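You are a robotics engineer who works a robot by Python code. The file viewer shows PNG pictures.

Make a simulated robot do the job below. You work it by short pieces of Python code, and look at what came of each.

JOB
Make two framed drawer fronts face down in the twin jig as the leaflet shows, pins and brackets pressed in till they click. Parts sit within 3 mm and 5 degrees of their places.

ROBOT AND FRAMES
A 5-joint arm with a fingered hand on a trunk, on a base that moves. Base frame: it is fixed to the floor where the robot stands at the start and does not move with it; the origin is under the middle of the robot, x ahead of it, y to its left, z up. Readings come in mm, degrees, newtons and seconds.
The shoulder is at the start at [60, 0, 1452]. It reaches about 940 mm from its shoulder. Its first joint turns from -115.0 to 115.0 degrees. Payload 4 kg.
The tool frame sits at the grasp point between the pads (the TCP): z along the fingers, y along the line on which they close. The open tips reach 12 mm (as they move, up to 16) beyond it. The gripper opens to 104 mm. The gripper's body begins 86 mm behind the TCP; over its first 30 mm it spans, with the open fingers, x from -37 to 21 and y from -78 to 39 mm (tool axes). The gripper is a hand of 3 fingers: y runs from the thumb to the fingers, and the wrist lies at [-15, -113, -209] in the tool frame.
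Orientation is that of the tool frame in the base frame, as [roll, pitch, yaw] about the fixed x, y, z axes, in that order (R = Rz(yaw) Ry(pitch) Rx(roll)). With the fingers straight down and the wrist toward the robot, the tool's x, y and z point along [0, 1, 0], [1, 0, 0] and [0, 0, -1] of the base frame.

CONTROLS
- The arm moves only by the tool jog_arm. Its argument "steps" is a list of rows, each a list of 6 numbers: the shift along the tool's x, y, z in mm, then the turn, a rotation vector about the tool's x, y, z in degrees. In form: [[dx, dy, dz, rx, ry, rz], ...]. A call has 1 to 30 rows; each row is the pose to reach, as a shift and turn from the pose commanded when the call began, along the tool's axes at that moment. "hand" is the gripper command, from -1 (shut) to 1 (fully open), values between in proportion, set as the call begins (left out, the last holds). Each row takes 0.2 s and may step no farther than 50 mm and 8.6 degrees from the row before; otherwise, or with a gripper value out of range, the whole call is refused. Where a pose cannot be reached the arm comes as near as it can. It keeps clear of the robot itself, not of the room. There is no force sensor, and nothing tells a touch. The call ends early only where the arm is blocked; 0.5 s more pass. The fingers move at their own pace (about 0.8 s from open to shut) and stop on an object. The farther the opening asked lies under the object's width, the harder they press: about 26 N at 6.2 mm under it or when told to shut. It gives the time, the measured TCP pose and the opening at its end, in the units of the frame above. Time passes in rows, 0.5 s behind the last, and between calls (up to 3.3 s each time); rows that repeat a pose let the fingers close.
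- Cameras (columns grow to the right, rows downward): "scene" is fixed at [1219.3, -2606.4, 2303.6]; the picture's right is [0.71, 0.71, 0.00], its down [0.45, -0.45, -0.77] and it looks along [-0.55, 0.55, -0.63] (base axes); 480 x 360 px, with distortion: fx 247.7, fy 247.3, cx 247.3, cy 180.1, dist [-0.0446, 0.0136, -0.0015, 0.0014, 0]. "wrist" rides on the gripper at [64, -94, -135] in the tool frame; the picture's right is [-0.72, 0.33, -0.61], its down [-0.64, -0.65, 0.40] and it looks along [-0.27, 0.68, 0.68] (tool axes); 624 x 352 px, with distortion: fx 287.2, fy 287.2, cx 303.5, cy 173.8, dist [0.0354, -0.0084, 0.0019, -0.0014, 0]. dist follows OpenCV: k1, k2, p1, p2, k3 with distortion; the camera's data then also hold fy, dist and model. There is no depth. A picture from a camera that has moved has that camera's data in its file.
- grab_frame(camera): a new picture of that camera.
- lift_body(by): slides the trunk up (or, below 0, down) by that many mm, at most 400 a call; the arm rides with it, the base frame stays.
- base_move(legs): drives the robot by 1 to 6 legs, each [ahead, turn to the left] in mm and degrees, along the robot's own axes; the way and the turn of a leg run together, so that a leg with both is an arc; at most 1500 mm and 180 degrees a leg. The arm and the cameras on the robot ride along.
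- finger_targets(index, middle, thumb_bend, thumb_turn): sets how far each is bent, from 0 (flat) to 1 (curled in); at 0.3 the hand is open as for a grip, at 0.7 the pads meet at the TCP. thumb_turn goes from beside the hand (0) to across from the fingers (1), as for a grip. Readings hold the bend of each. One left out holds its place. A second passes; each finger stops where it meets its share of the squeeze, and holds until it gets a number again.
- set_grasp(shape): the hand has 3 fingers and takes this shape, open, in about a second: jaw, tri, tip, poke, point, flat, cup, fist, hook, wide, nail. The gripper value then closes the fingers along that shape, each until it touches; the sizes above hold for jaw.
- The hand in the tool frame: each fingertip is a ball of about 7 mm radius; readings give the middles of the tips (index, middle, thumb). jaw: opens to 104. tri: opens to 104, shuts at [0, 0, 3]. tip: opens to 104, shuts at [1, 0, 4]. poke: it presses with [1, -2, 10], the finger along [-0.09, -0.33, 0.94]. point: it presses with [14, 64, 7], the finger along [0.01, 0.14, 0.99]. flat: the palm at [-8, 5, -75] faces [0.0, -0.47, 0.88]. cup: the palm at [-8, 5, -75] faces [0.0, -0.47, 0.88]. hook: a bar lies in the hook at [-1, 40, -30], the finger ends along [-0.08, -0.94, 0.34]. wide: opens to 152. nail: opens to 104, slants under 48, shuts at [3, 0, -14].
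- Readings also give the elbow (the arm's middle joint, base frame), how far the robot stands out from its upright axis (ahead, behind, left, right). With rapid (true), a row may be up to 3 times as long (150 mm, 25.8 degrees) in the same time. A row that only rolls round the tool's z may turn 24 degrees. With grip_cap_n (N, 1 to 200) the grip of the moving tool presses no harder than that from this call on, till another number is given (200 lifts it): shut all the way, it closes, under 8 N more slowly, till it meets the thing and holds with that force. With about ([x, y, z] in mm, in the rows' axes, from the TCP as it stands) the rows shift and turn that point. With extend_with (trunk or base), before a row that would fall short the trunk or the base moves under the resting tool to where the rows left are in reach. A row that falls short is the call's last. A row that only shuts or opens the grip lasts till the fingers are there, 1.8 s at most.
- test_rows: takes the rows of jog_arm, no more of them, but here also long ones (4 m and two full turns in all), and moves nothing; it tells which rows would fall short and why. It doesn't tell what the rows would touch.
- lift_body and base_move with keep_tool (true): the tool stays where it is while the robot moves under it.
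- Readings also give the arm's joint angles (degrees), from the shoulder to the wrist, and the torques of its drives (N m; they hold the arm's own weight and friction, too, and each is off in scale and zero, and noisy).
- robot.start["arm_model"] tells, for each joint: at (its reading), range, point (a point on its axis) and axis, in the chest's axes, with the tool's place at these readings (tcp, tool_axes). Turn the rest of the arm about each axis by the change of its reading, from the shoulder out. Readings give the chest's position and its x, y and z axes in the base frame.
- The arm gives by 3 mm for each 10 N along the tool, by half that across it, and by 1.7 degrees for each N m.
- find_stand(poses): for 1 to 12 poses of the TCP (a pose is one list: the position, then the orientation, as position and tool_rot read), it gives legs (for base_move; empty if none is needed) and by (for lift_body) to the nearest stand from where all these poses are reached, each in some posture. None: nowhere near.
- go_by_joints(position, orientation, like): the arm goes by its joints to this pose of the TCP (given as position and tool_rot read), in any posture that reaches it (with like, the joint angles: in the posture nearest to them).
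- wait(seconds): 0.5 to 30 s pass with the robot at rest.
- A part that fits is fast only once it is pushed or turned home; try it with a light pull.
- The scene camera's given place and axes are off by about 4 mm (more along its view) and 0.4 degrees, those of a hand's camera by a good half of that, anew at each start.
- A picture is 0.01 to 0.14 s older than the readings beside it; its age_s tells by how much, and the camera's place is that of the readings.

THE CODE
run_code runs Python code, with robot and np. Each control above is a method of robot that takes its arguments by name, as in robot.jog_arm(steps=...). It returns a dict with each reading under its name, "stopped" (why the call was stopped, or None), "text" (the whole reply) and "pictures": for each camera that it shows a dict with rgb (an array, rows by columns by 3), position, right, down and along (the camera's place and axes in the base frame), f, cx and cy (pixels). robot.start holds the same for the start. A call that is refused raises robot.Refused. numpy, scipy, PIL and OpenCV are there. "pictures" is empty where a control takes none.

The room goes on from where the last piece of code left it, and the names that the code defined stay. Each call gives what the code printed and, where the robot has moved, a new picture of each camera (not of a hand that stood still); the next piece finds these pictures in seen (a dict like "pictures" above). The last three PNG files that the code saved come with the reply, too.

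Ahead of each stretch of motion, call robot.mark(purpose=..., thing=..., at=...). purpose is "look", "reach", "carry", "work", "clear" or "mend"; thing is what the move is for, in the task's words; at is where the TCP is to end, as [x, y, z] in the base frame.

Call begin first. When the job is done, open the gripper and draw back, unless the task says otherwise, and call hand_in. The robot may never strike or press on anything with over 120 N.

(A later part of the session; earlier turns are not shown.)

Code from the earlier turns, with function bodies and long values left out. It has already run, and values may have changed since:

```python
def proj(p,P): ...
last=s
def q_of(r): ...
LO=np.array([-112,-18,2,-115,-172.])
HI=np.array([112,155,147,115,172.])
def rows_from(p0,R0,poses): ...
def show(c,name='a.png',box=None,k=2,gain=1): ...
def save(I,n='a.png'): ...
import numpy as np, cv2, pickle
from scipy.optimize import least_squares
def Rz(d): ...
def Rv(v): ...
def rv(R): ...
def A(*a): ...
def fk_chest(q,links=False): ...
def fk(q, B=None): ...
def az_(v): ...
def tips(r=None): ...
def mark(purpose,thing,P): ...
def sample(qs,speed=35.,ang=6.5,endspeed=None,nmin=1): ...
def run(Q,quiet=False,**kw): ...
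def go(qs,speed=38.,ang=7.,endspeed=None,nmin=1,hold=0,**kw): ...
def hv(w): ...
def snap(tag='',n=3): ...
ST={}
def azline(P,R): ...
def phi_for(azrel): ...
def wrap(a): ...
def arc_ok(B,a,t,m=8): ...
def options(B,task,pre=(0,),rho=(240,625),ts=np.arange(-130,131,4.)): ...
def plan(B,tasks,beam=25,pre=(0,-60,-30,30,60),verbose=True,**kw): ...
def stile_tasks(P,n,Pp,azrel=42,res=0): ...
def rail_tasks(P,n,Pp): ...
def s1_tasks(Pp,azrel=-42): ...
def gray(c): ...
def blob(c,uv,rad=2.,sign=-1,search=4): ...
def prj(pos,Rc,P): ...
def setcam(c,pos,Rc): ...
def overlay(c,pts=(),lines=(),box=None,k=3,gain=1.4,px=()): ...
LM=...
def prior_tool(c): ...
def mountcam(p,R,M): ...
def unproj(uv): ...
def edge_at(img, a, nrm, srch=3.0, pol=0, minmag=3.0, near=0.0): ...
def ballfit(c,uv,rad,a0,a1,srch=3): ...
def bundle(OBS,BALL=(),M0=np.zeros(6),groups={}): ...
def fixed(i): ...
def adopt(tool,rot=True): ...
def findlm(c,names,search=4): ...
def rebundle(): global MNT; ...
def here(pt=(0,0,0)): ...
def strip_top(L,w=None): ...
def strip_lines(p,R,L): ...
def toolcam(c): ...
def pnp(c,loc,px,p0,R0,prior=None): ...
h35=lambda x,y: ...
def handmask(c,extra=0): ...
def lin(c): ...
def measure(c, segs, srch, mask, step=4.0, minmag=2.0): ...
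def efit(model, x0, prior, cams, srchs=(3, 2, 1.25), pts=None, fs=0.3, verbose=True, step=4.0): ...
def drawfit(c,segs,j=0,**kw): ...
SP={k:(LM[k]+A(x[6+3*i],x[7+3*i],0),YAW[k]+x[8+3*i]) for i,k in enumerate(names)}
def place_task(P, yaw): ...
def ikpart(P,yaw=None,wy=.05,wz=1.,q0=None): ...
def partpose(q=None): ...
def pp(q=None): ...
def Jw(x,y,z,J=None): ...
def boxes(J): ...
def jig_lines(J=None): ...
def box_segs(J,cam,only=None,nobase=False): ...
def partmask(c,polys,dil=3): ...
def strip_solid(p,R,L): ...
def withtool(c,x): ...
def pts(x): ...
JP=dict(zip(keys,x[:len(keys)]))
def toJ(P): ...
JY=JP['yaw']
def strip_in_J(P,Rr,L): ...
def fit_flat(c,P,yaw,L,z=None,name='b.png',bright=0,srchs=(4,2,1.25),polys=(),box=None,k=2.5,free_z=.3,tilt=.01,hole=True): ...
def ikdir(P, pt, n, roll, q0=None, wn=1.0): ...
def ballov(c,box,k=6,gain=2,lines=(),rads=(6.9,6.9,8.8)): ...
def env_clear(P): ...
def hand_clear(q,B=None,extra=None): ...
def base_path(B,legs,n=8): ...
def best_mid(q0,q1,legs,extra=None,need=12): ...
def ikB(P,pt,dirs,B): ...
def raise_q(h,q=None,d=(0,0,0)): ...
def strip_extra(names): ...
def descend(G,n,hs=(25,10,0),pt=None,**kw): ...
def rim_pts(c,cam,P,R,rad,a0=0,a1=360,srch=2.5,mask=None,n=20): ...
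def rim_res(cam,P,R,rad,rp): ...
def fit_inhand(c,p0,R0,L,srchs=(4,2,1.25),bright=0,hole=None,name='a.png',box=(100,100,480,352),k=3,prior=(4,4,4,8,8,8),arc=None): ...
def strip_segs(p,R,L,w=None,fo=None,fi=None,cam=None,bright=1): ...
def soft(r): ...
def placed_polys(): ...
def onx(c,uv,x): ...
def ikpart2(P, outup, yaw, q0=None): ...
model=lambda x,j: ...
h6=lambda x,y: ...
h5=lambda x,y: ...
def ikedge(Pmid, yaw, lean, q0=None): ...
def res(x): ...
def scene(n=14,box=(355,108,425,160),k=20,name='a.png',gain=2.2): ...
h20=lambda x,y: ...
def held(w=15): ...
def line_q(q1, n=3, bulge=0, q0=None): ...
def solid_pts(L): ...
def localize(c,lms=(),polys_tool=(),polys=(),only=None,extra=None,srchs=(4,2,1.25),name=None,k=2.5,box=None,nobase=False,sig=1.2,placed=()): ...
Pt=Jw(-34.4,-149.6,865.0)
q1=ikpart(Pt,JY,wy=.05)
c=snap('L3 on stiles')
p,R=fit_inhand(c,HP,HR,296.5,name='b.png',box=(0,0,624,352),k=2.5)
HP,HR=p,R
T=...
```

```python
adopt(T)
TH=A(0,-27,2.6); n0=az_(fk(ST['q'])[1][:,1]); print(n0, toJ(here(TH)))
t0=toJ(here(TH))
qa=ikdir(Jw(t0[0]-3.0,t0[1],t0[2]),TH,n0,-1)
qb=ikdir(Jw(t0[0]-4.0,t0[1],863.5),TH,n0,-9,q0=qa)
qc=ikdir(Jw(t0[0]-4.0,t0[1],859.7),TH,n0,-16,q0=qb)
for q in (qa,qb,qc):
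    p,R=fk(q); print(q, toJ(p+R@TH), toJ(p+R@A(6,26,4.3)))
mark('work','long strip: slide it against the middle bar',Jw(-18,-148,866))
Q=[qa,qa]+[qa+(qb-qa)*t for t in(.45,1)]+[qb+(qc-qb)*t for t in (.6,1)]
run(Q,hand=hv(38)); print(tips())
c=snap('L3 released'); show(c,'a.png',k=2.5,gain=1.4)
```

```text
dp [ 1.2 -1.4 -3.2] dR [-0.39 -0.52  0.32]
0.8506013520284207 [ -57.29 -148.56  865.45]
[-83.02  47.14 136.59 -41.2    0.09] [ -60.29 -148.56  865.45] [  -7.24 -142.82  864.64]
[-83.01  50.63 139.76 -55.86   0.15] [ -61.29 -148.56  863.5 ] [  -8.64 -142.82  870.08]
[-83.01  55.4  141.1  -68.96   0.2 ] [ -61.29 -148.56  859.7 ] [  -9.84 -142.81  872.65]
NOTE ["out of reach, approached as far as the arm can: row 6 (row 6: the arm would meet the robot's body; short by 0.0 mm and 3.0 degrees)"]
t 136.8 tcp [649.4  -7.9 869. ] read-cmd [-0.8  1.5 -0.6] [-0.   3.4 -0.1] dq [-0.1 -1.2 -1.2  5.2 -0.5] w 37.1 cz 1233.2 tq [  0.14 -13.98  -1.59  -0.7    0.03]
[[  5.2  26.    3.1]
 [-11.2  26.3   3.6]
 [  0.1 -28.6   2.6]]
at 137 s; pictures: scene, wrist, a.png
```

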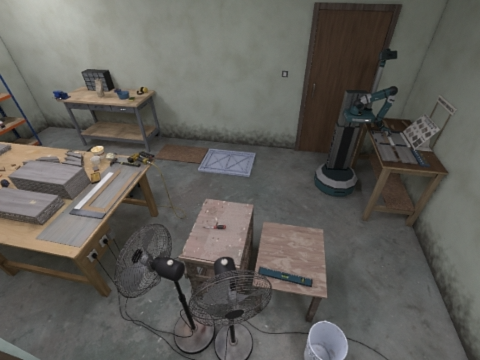

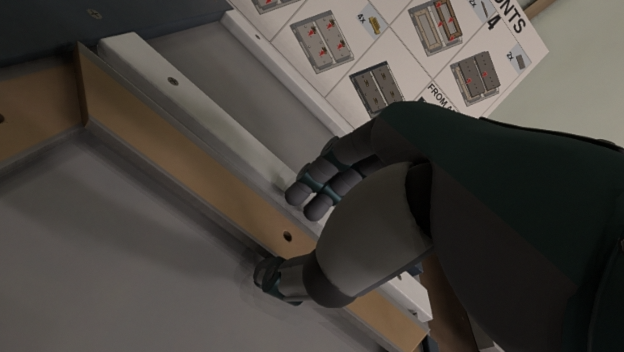

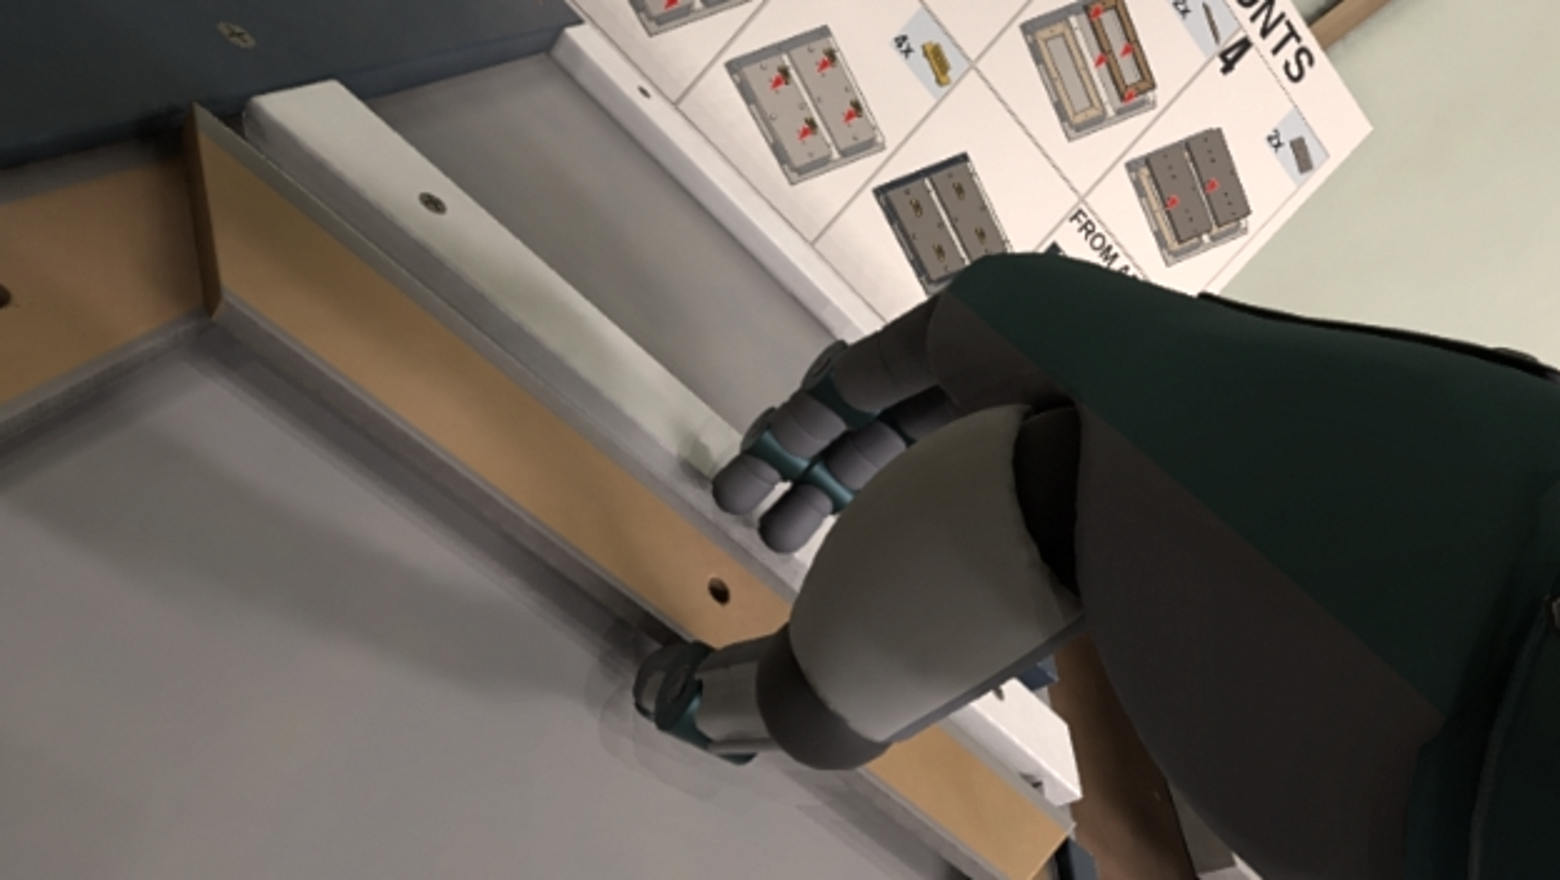

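```python
def reset_q(): ST['q']=q_of(last)-A(-.1,.65,-.2,-.8,-.3)
reset_q(); print(ST['q'])
Pg=Jw(-34.1,-149.8,865.0)
T=localize(c,['bML','bMR','fM'],polys=placed_polys()+[strip_solid(Pg,Rz(JY),296.5)],placed=['nl'],name='a.png'); adopt(T)
Pr,Rr=fit_flat(c,Pg,JY,296.5,name='b.png',free_z=.6,tilt=1.)
TH=tips()[2]; print('thumb',toJ(here(TH)),'index',toJ(here(tips()[0])), 'roll',-np.degrees(np.arcsin(fk(ST['q'])[1][2,1])))
```

```text
[-83.    53.55 140.1  -63.     0.  ]
[('bML', [-1.6, -0.2]), ('bMR', [-1.8, -1.6])]
efit n 166 med 0.06 x [ 0.64 -0.32 -0.1  -0.   -0.09  0.  ] sd [0.31 0.14 0.2  0.05 0.05 0.04]
dp [-1.4 -1.2 -0.7] dR [-0.23 -0.47  0.14]
efit n 347 med 0.08 x [-2.63 -0.02  0.69  0.07 -0.15  0.1 ] sd [0.1  0.11 0.1  0.07 0.13 0.07]
hole J [ -36.73 -149.77  865.69] yaw J 0.1 tilt [ 0.07 -0.15]
corners in jig frame [[-18.9, -1.5, 865.9], [-55.0, -37.8, 865.8], [-54.6, -261.9, 865.5], [-18.4, -298.0, 865.6]]
thumb [ -63.46 -148.39  861.27] index [ -10.07 -143.63  872.88] roll -12.831224136421055
at 137 s; pictures: a.png, b.png
```

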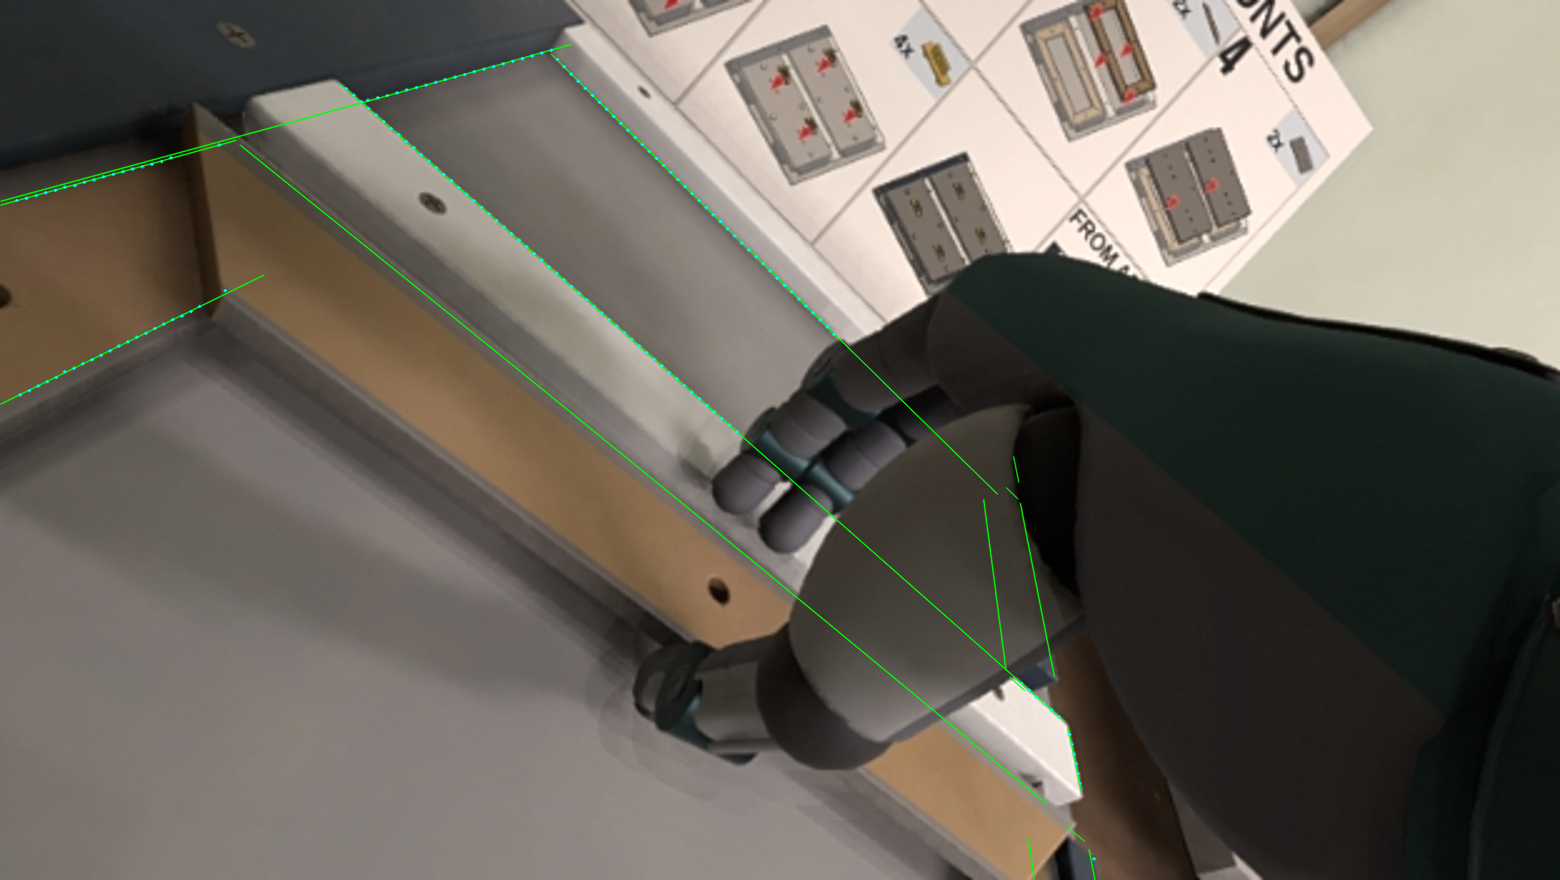

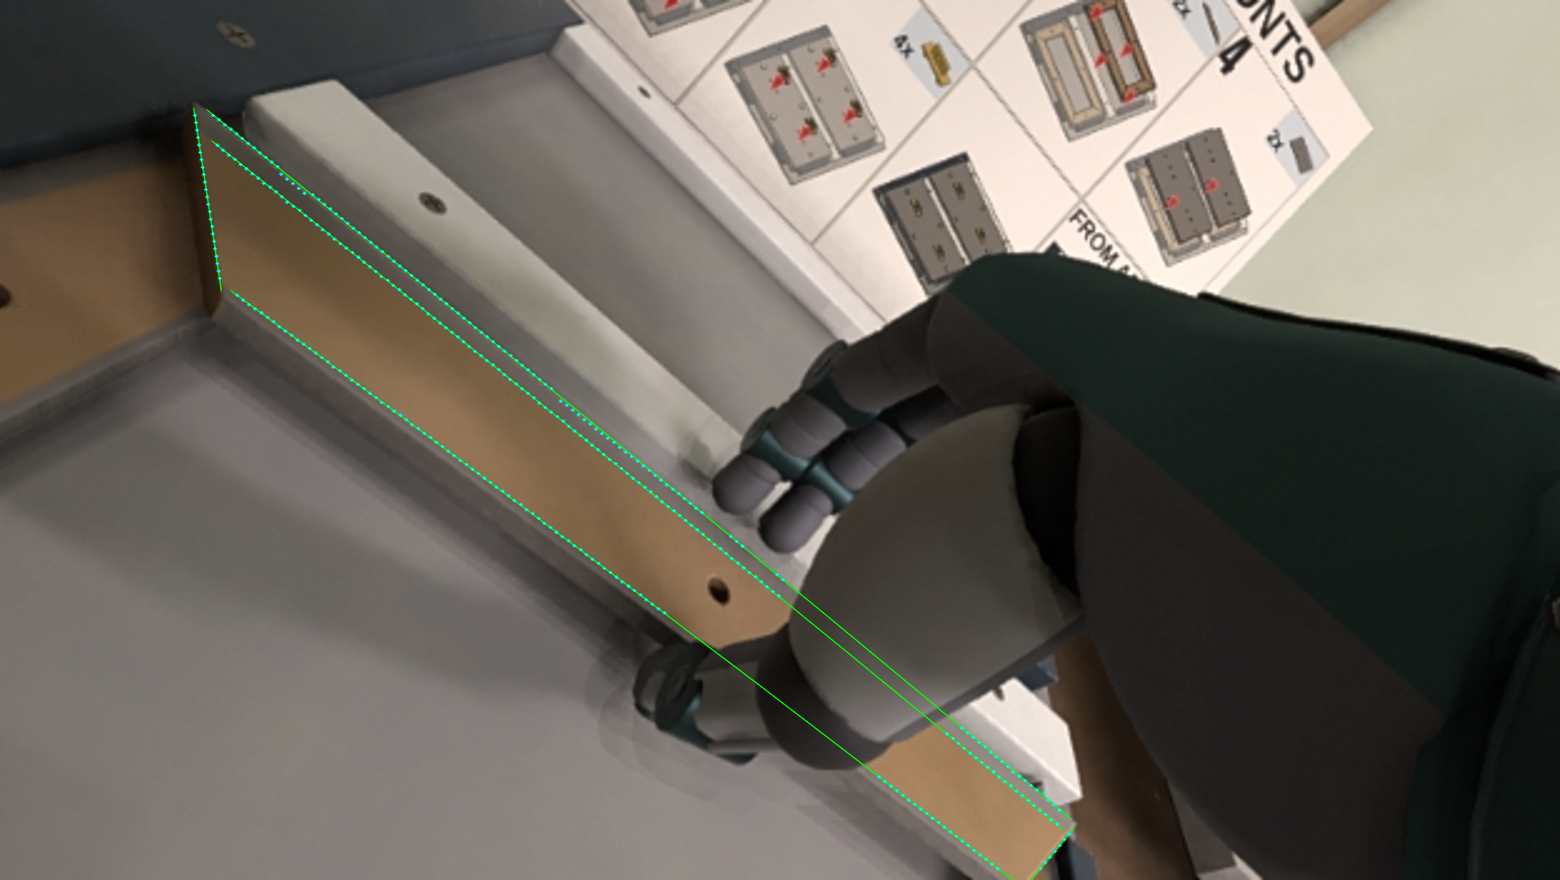

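```python
qa=ikdir(Jw(-55,-147.8,860.2),TH,n0,-12.5); qb=ikdir(Jw(-43.8,-147.0,860.0),TH,n0,-12.5,q0=qa)
go([qa,qb],speed=6,endspeed=2)
c=snap('L3 pushed'); show(c,'a.png',k=2.5,gain=1.4); print(tips())
```

```text
t 138.3 tcp [667.8  -6.8 866.8] read-cmd [-1.9  0.8 -1.9] [-0.1  0.2  0.2] dq [-0.1  0.7 -0.2 -0.7 -0.3] w 37.4 cz 1233.2 tq [ -0.14 -15.67  -2.24  -0.74   0.11]
[[  5.2  26.    3.1]
 [-11.2  26.3   3.6]
 [  0.1 -28.6   2.6]]
at 138 s; pictures: scene, wrist, a.png
```

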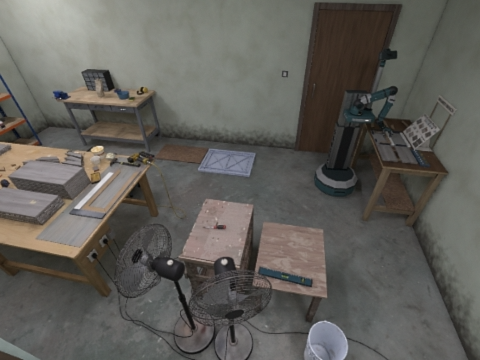

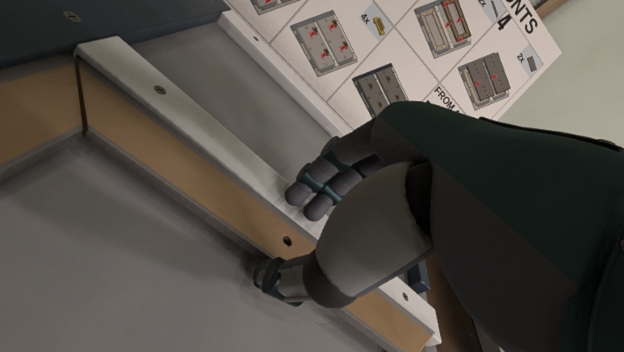

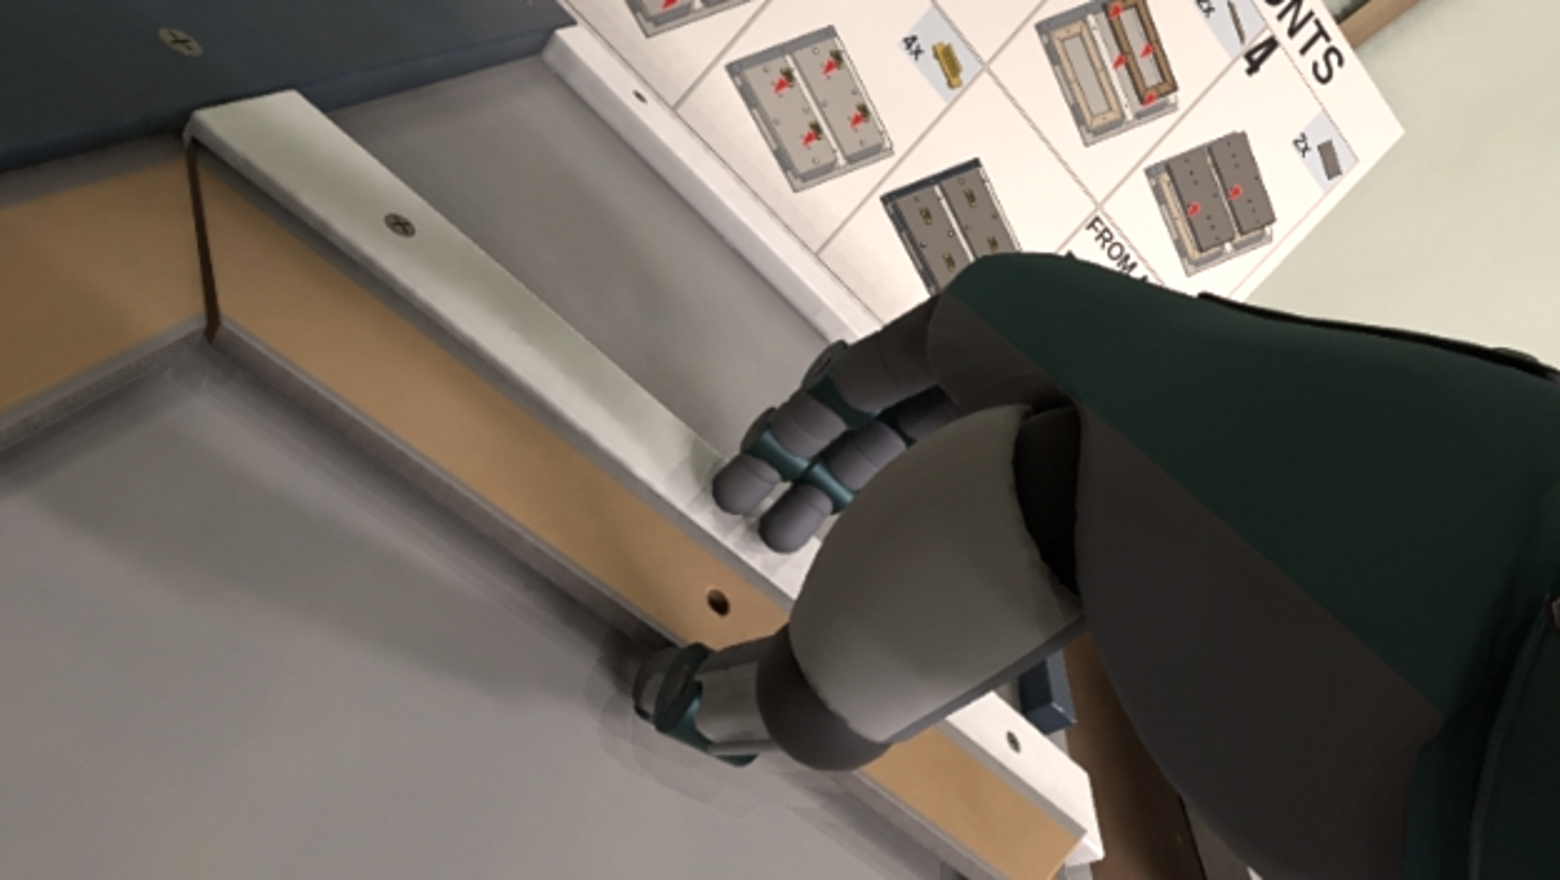

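```python
Pg=Jw(-18.6,-149.3,860.5)
T=localize(c,['bML','bMR','fM'],polys=placed_polys()+[strip_solid(Pg,Rz(JY),296.5)],placed=['nl'],name='a.png'); adopt(T)
def fit_strip(c,P,R0,L,prior=(2,2,3,3,3,1),srchs=(4,2,1.25),name='b.png',polys=(),bright=0,box=None,k=2.5,hole=True):
    f_=dict(fixed(c)); f_['mask']=handmask(c)
    if len(polys): f_['mask']|=partmask(f_,polys)
    model=lambda x,j:(f_,strip_segs(P+x[:3],R0@Rv(x[3:]),L,cam=f_['position'],bright=bright))
    a=proj(f_,P)[0]; hp=None
    if hole and 8<a[0]<616 and 8<a[1]<344 and not f_['mask'][int(a[1]),int(a[0])]: hp=blob(c,a,rad=287*2.7/np.linalg.norm(P-f_['position']),search=5)
    x=efit(model,np.zeros(6),prior,[f_],srchs,(lambda x:(proj(f_,P+x[:3])[0]-hp)*3) if hp is not None else None,step=3)
    if name: save(drawfit(*model(x,0),0,box=box,k=k),name)
    P=P+x[:3]; R=R0@Rv(x[3:]); print('hole J',toJ(P).round(2),'yaw J',wrap(az_(R[:,0])-JY).round(2),'tilt (x up, y up)',np.degrees(np.arcsin(R[2,:2])).round(1)); strip_in_J(P,R,L); return P,R
Pr,Rr=fit_strip(c,Jw(-18.6,-149.3,862),Rz(JY)@Rv([-1.6,0,0]),296.5)
print('thumb',toJ(here(TH)))
```

```text
[('bML', [-1.0, 0.7]), ('bMR', [0.9, 2.0])]
efit n 176 med 0.1 x [ 1.04  0.56 -0.36 -0.02 -0.06 -0.05] sd [0.18 0.1  0.13 0.04 0.05 0.04]
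dp [-1.8 -0.8 -1.7] dR [-0.3  -0.39  0.22]
efit n 345 med 0.12 x [ 0.08 -0.51 -0.72 -0.11  1.7   0.01] sd [0.13 0.11 0.14 0.09 0.13 0.09]
hole J [ -18.53 -149.81  861.28] yaw J -0.04 tilt (x up, y up) [-1.7 -1.7]
corners in jig frame [[-0.5, -1.6, 856.3], [-36.6, -37.8, 858.5], [-36.6, -261.8, 865.2], [-0.4, -298.0, 865.2]]
thumb [ -44.25 -146.63  859.12]
at 138 s; pictures: a.png, b.png
```

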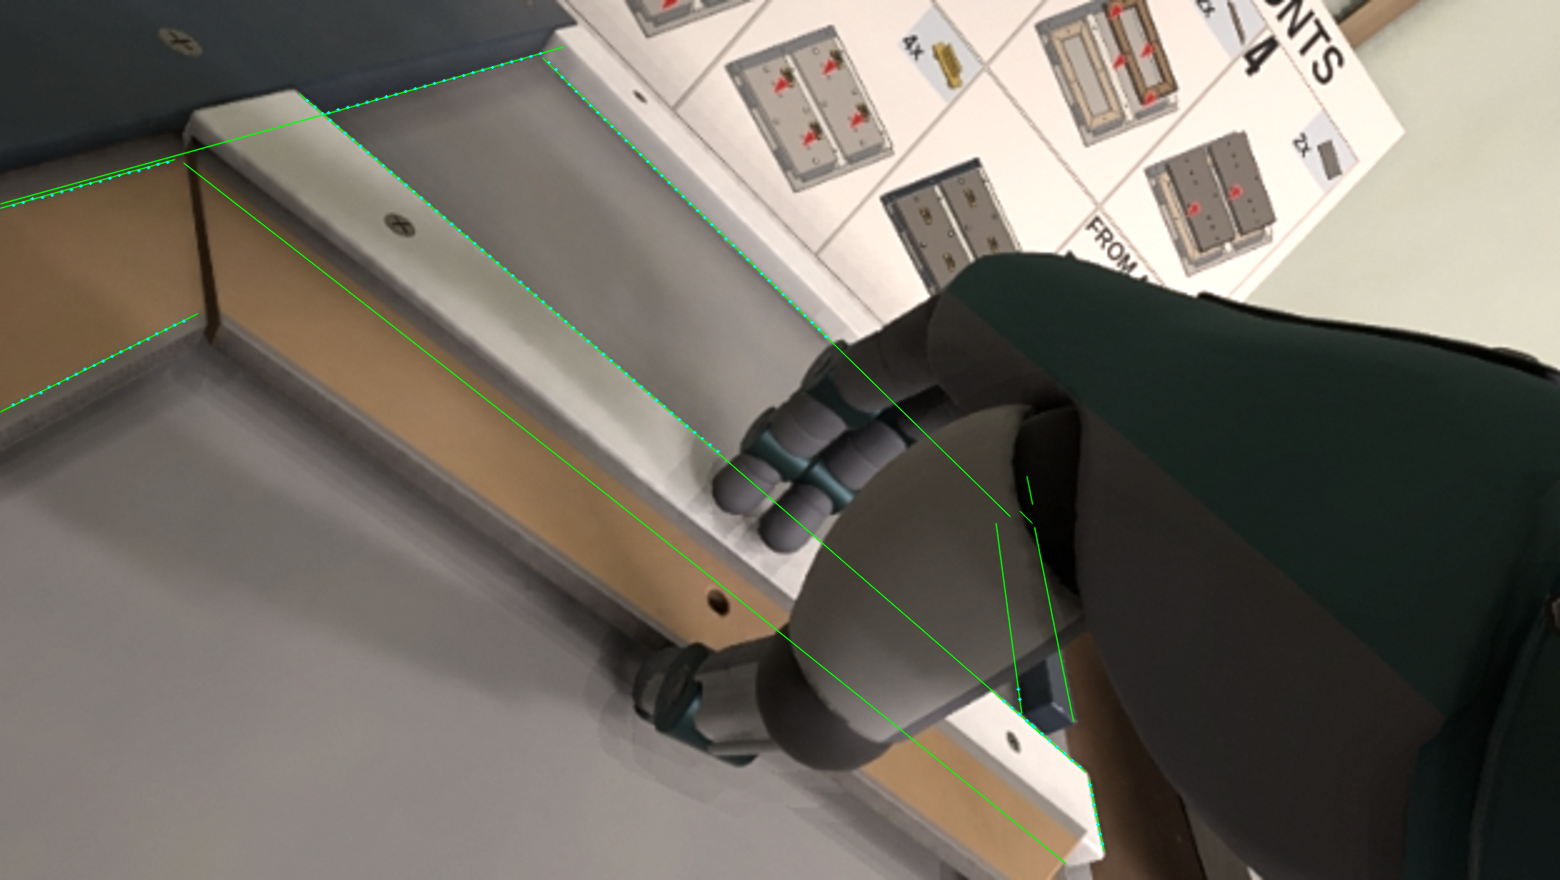

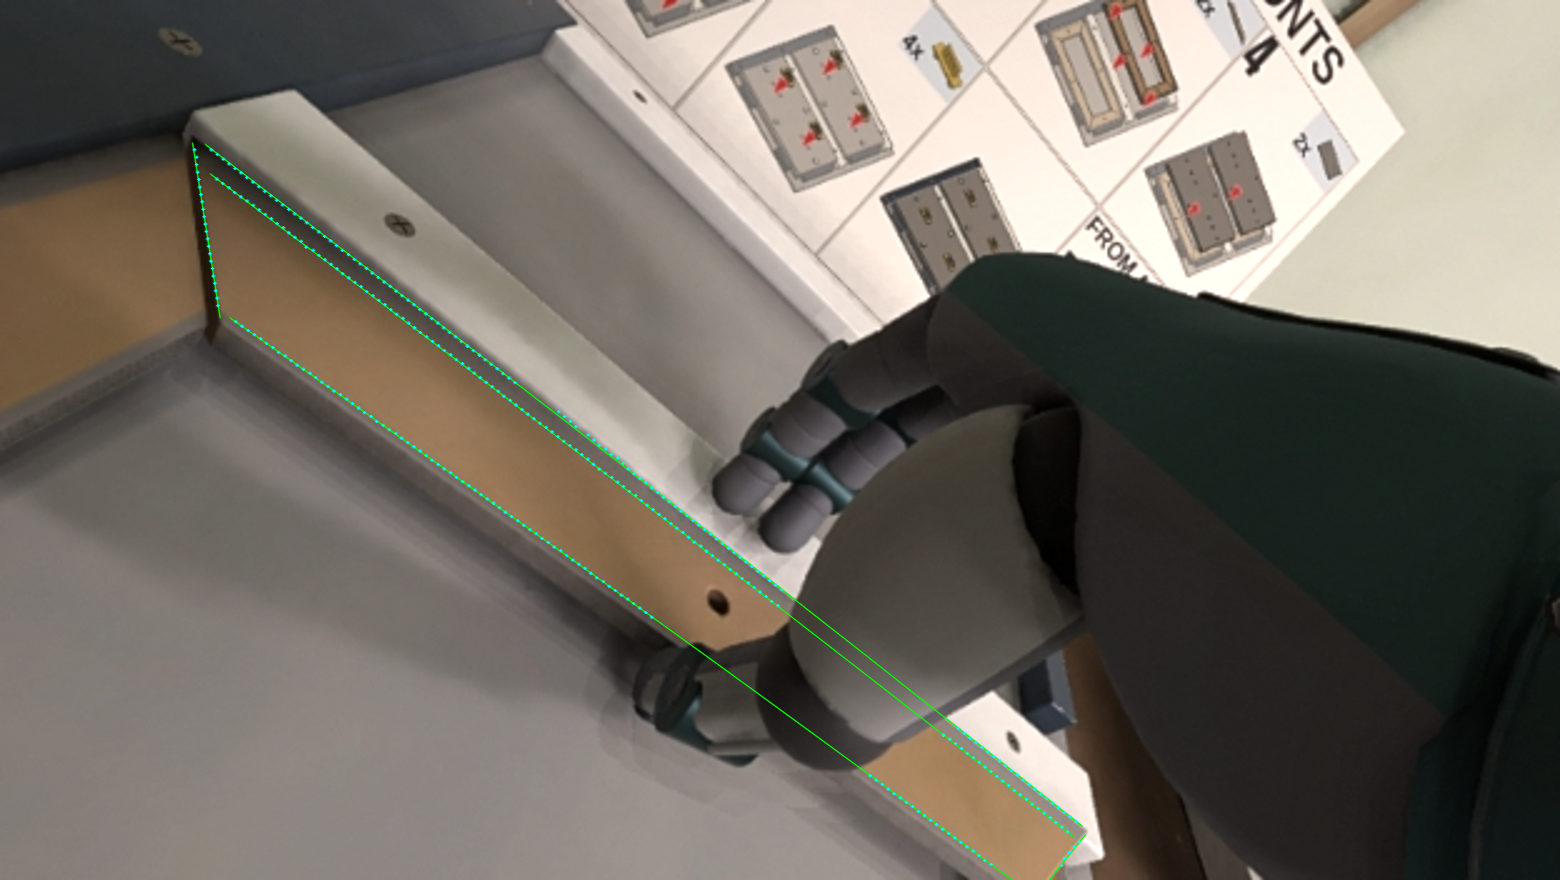

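```python
t0=toJ(here(TH))
qa=ikdir(Jw(t0[0]+.5,t0[1]+1.5,859.2),TH,n0,-12.5); qb=ikdir(Jw(t0[0]+1.0,t0[1]+4,859.0),TH,n0,-12.5,q0=qa)
run([(ST['q']+qa)/2,qa,(qa+qb)/2,qb])
c=snap('L3 pushed2'); print(tips())
T=localize(c,['bML','bMR','fM'],polys=placed_polys()+[strip_solid(Pr,Rr,296.5)],placed=['nl']); adopt(T)
show(c,'a.png',k=2.5,gain=1.4)
Pr,Rr=fit_strip(c,Pr,Rr,296.5); print('thumb',toJ(here(TH)))
```

```text
t 139.4 tcp [670.5  -3.9 867. ] read-cmd [ 0.3 -0.7 -0.7] [-0.   0.5  0.1] dq [-0.   0.4 -0.2 -0.1 -0.4] w 38.2 cz 1233.2 tq [ -0.5  -15.83  -3.82  -1.12   0.25]
[[  5.2  26.    3.1]
 [-11.2  26.3   3.6]
 [ -0.4 -28.8   3.5]]
[('bML', [-0.0, 0.1]), ('bMR', [0.2, 0.3])]
efit n 179 med 0.11 x [-0.3   0.33 -0.2  -0.05 -0.13 -0.08] sd [0.18 0.1  0.13 0.04 0.05 0.04]
dp [-1.7 -1.7 -0.9] dR [-0.37 -0.14  0.22]
efit n 339 med 0.13 x [ 0.11 -0.   -0.03  0.04  0.1   0.04] sd [0.12 0.11 0.13 0.08 0.14 0.08]
hole J [ -18.42 -149.81  861.25] yaw J 0.0 tilt (x up, y up) [-1.8 -1.7]
corners in jig frame [[-0.5, -1.6, 856.4], [-36.6, -37.8, 858.6], [-36.4, -261.8, 865.1], [-0.2, -298.0, 865.0]]
thumb [ -43.22 -143.5   859.88]
at 139 s; pictures: scene, wrist, a.png, b.png
```

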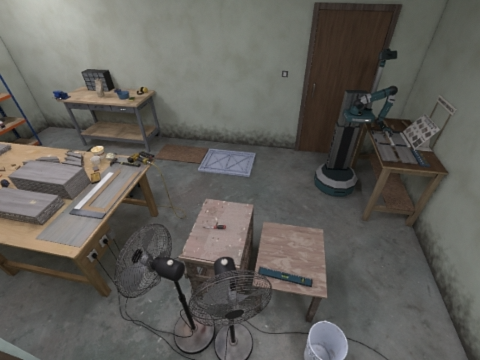

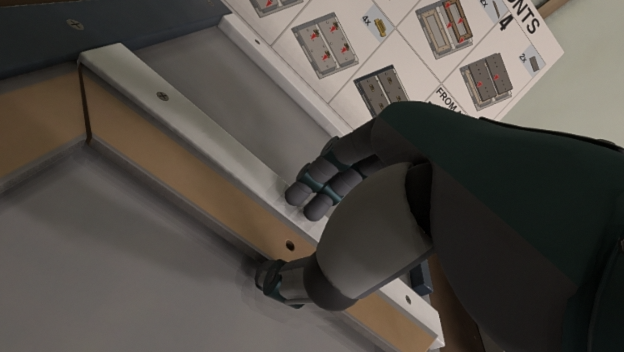

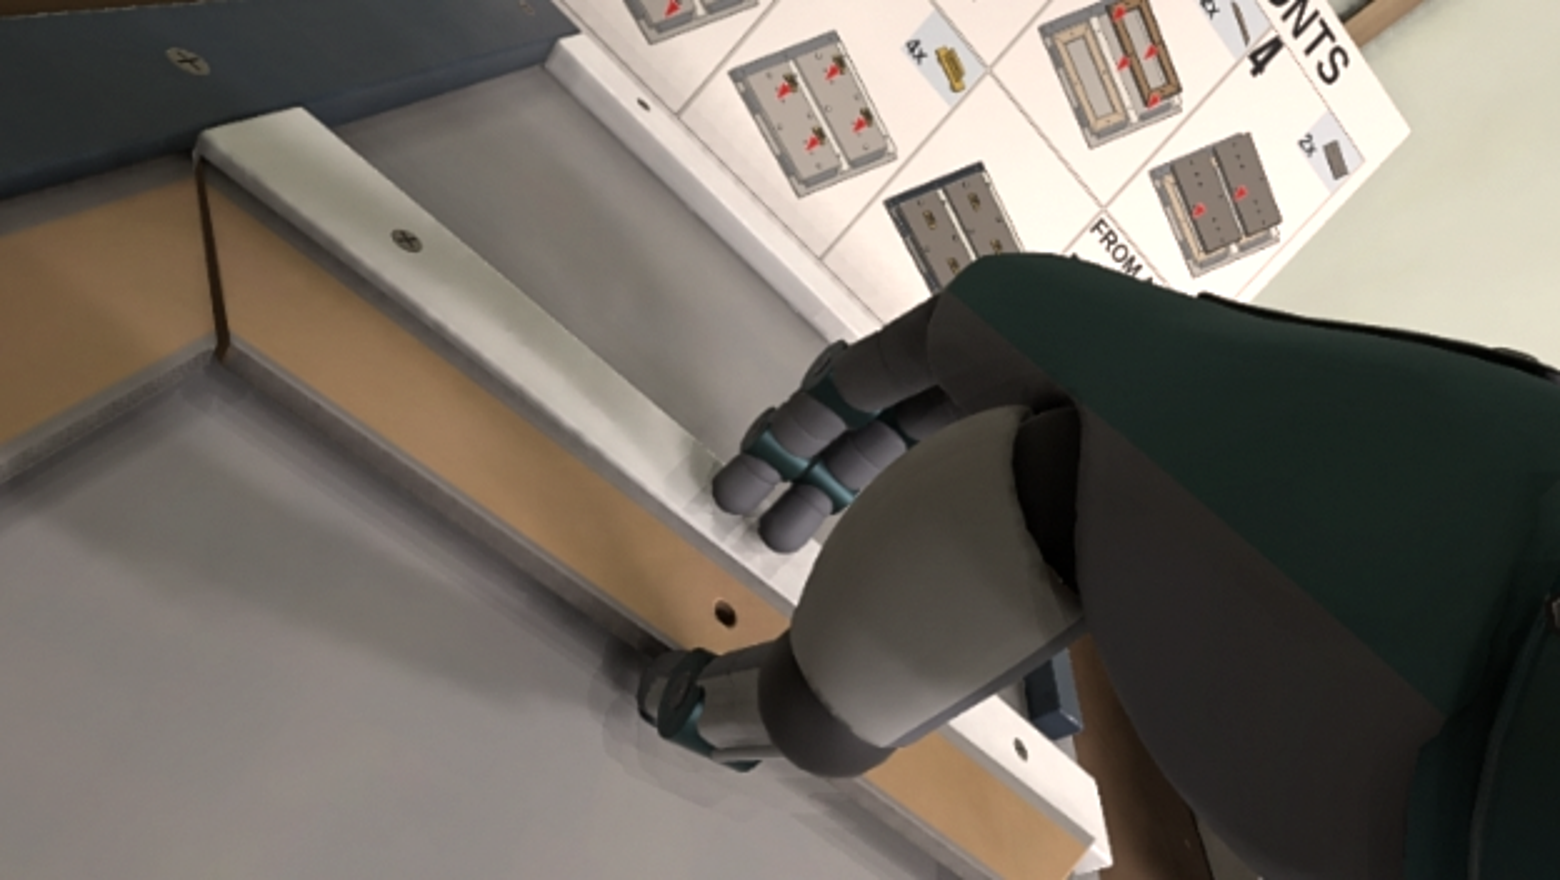

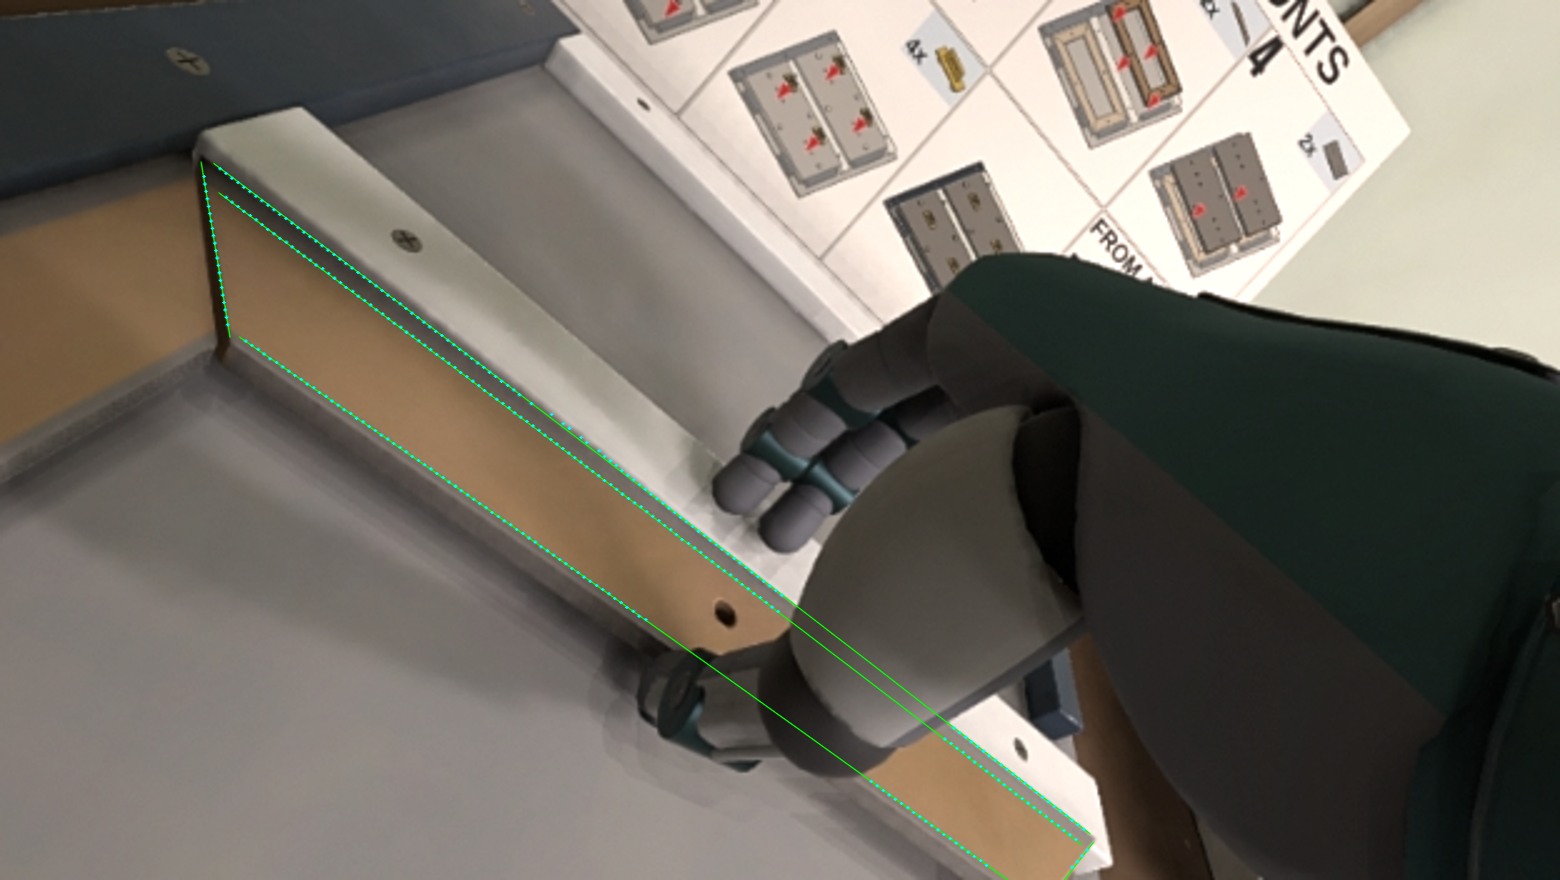

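```python
def ikrad(P,pt,roll,q0=None,B=None):
    q=ST['q'] if q0 is None else q0; P=np.array(P,float); pt=np.array(pt,float)
    def res(q):
        p,R=fk(q,B); return np.r_[(p+R@pt-P)*5,57.3*R[2,0],np.degrees(np.arcsin(-R[2,1]))-roll]
    o=least_squares(res,np.clip(q,LO+.01,HI-.01),bounds=(LO,HI))
    if np.abs(o.fun).max()>.5: print('ikrad short',o.fun)
    return o.x
def test(Q):
    Q=list(Q); Q=[Q[i] for i in np.unique(np.linspace(0,len(Q)-1,min(30,len(Q))).round().astype(int))]
    r=robot.test_rows(steps=rows_from(*fk_chest(ST['q']),[fk_chest(q) for q in Q])); print(r['text'][:600]); return r
TH=A(0,-28.6,2.6)
W=[(-49,-145,860.5,-12),(-53,-175,863.5,-10),(-52,-250,864.5,-10),(-45,-275,864.3,-10),(-36,-281,864,-10)]
qs=[];q=ST['q']
for x,y,z,r_ in W:
    q=ikrad(Jw(x,y,z),TH,r_,q); qs.append(q); p,R=fk(q); print(q,toJ(p+R@A(5,26,3.1)),toJ(p+R@A(-11,26,3.6)))
Q=sample(qs,speed=25,endspeed=6); print(len(Q)); test(Q)
for q in Q: p,R=fk(q); a=toJ(p+R@TH); print(a.round(1), round(max(-36.5-a[0],(-298.2-a[0]-a[1])/1.414),1))
```

```text
[-83.53  53.13 137.64 -59.62   0.49] [   4.52 -140.12  871.36] [   4.59 -156.12  870.87]
[-79.09  51.57 137.97 -56.37   0.49] [   1.08 -174.32  872.49] [  -0.11 -190.27  872.  ]
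[-68.32  51.23 136.34 -54.33   0.44] [   1.27 -259.4   873.49] [  -2.88 -274.86  873.  ]
[-65.22  51.24 134.22 -52.2    0.42] [   7.68 -287.26  873.29] [   2.71 -302.47  872.8 ]
[-64.83  51.34 132.51 -50.59   0.42] [  16.6  -293.61  872.99] [  11.53 -308.79  872.5 ]
10
every row is in reach
fingertips at the last pose, as now bent (base frame): [[671.0, 268.0, 871.0], [676.0, 252.0, 871.0], [622.0, 246.0, 863.0]]
[ -49.4 -150.4  862.1] 12.9
[ -52.3 -170.1  863.6] 15.8
[ -54.2 -191.5  863.3] 17.7
[ -53.7 -213.1  863.9] 17.2
[ -52.5 -234.6  864.5] 16.0
[ -51.9 -252.3  864.5] 15.4
[ -49.9 -265.   864.3] 13.4
[ -46.1 -273.6  864.3] 15.3
[ -40.9 -278.3  864.2] 14.9
[ -36. -281.  864.] 13.3
at 139 s; pictures: scene, wrist
```

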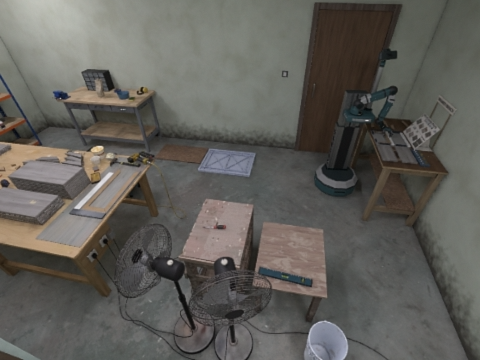

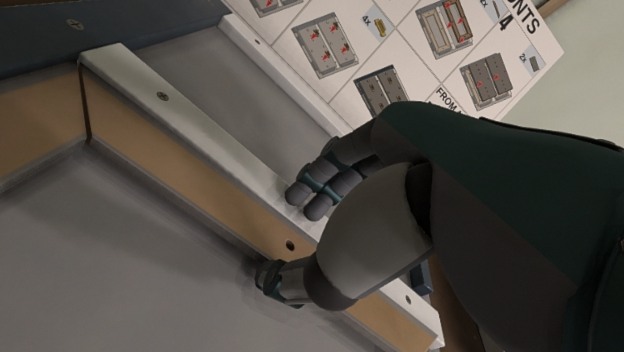

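```python
W=[(-49,-145,860.5,-12.3),(-52,-175,864,-12.3),(-52,-250,865.5,-12.5),(-45,-274,865,-13),(-36,-279,864.5,-13)]
qs=[];q=ST['q']
for x,y,z,r_ in W: q=ikrad(Jw(x,y,z),TH,r_,q); qs.append(q)
mark('mend','long strip: its right end hangs on the stile',Jw(-8,-284,869))
go(qs,speed=25,endspeed=5)
c=snap('L3 right end'); print(tips())
T=localize(c,['bML','bMR','bBR'],polys=placed_polys()+[strip_solid(Pr,Rr,296.5)],placed=['nr'],name='a.png'); adopt(T)
Pr,Rr=fit_strip(c,Pr,Rr,296.5); print('thumb',toJ(here(TH)))
```

```text
t 141.8 tcp [ 677.4 -145.9  873.5] read-cmd [-1.4  2.   0. ] [ 0.3  0.2 -0. ] dq [-0.1  0.1  0.1  0.1 -0.1] w 39.3 cz 1233.2 tq [  0.04 -15.08  -4.73  -0.81   0.01]
[[  5.2  26.    3.1]
 [-11.2  26.3   3.6]
 [  0.8 -31.1   3.5]]
[('bMR', [-0.4, 0.6]), ('bBR', [-0.4, -0.2])]
efit n 186 med 0.07 x [ 0.83 -0.62 -0.83  0.   -0.1   0.02] sd [0.43 0.27 0.42 0.06 0.07 0.05]
dp [-1.9 -0.5 -0.2] dR [-0.1  -0.08  0.18]
efit n 294 med 0.11 x [-1.12  1.17  1.74  0.04  0.98  0.  ] sd [1.03 1.09 1.45 0.3  0.89 0.24]
hole J [ -19.52 -148.62  862.98] yaw J -0.02 tilt (x up, y up) [-2.8 -1.6]
corners in jig frame [[-1.6, -0.4, 857.9], [-37.7, -36.6, 860.7], [-37.5, -260.6, 867.0], [-1.3, -296.8, 866.3]]
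thumb [ -36.13 -277.76  865.3 ]
at 142 s; pictures: scene, wrist, a.png, b.png
```

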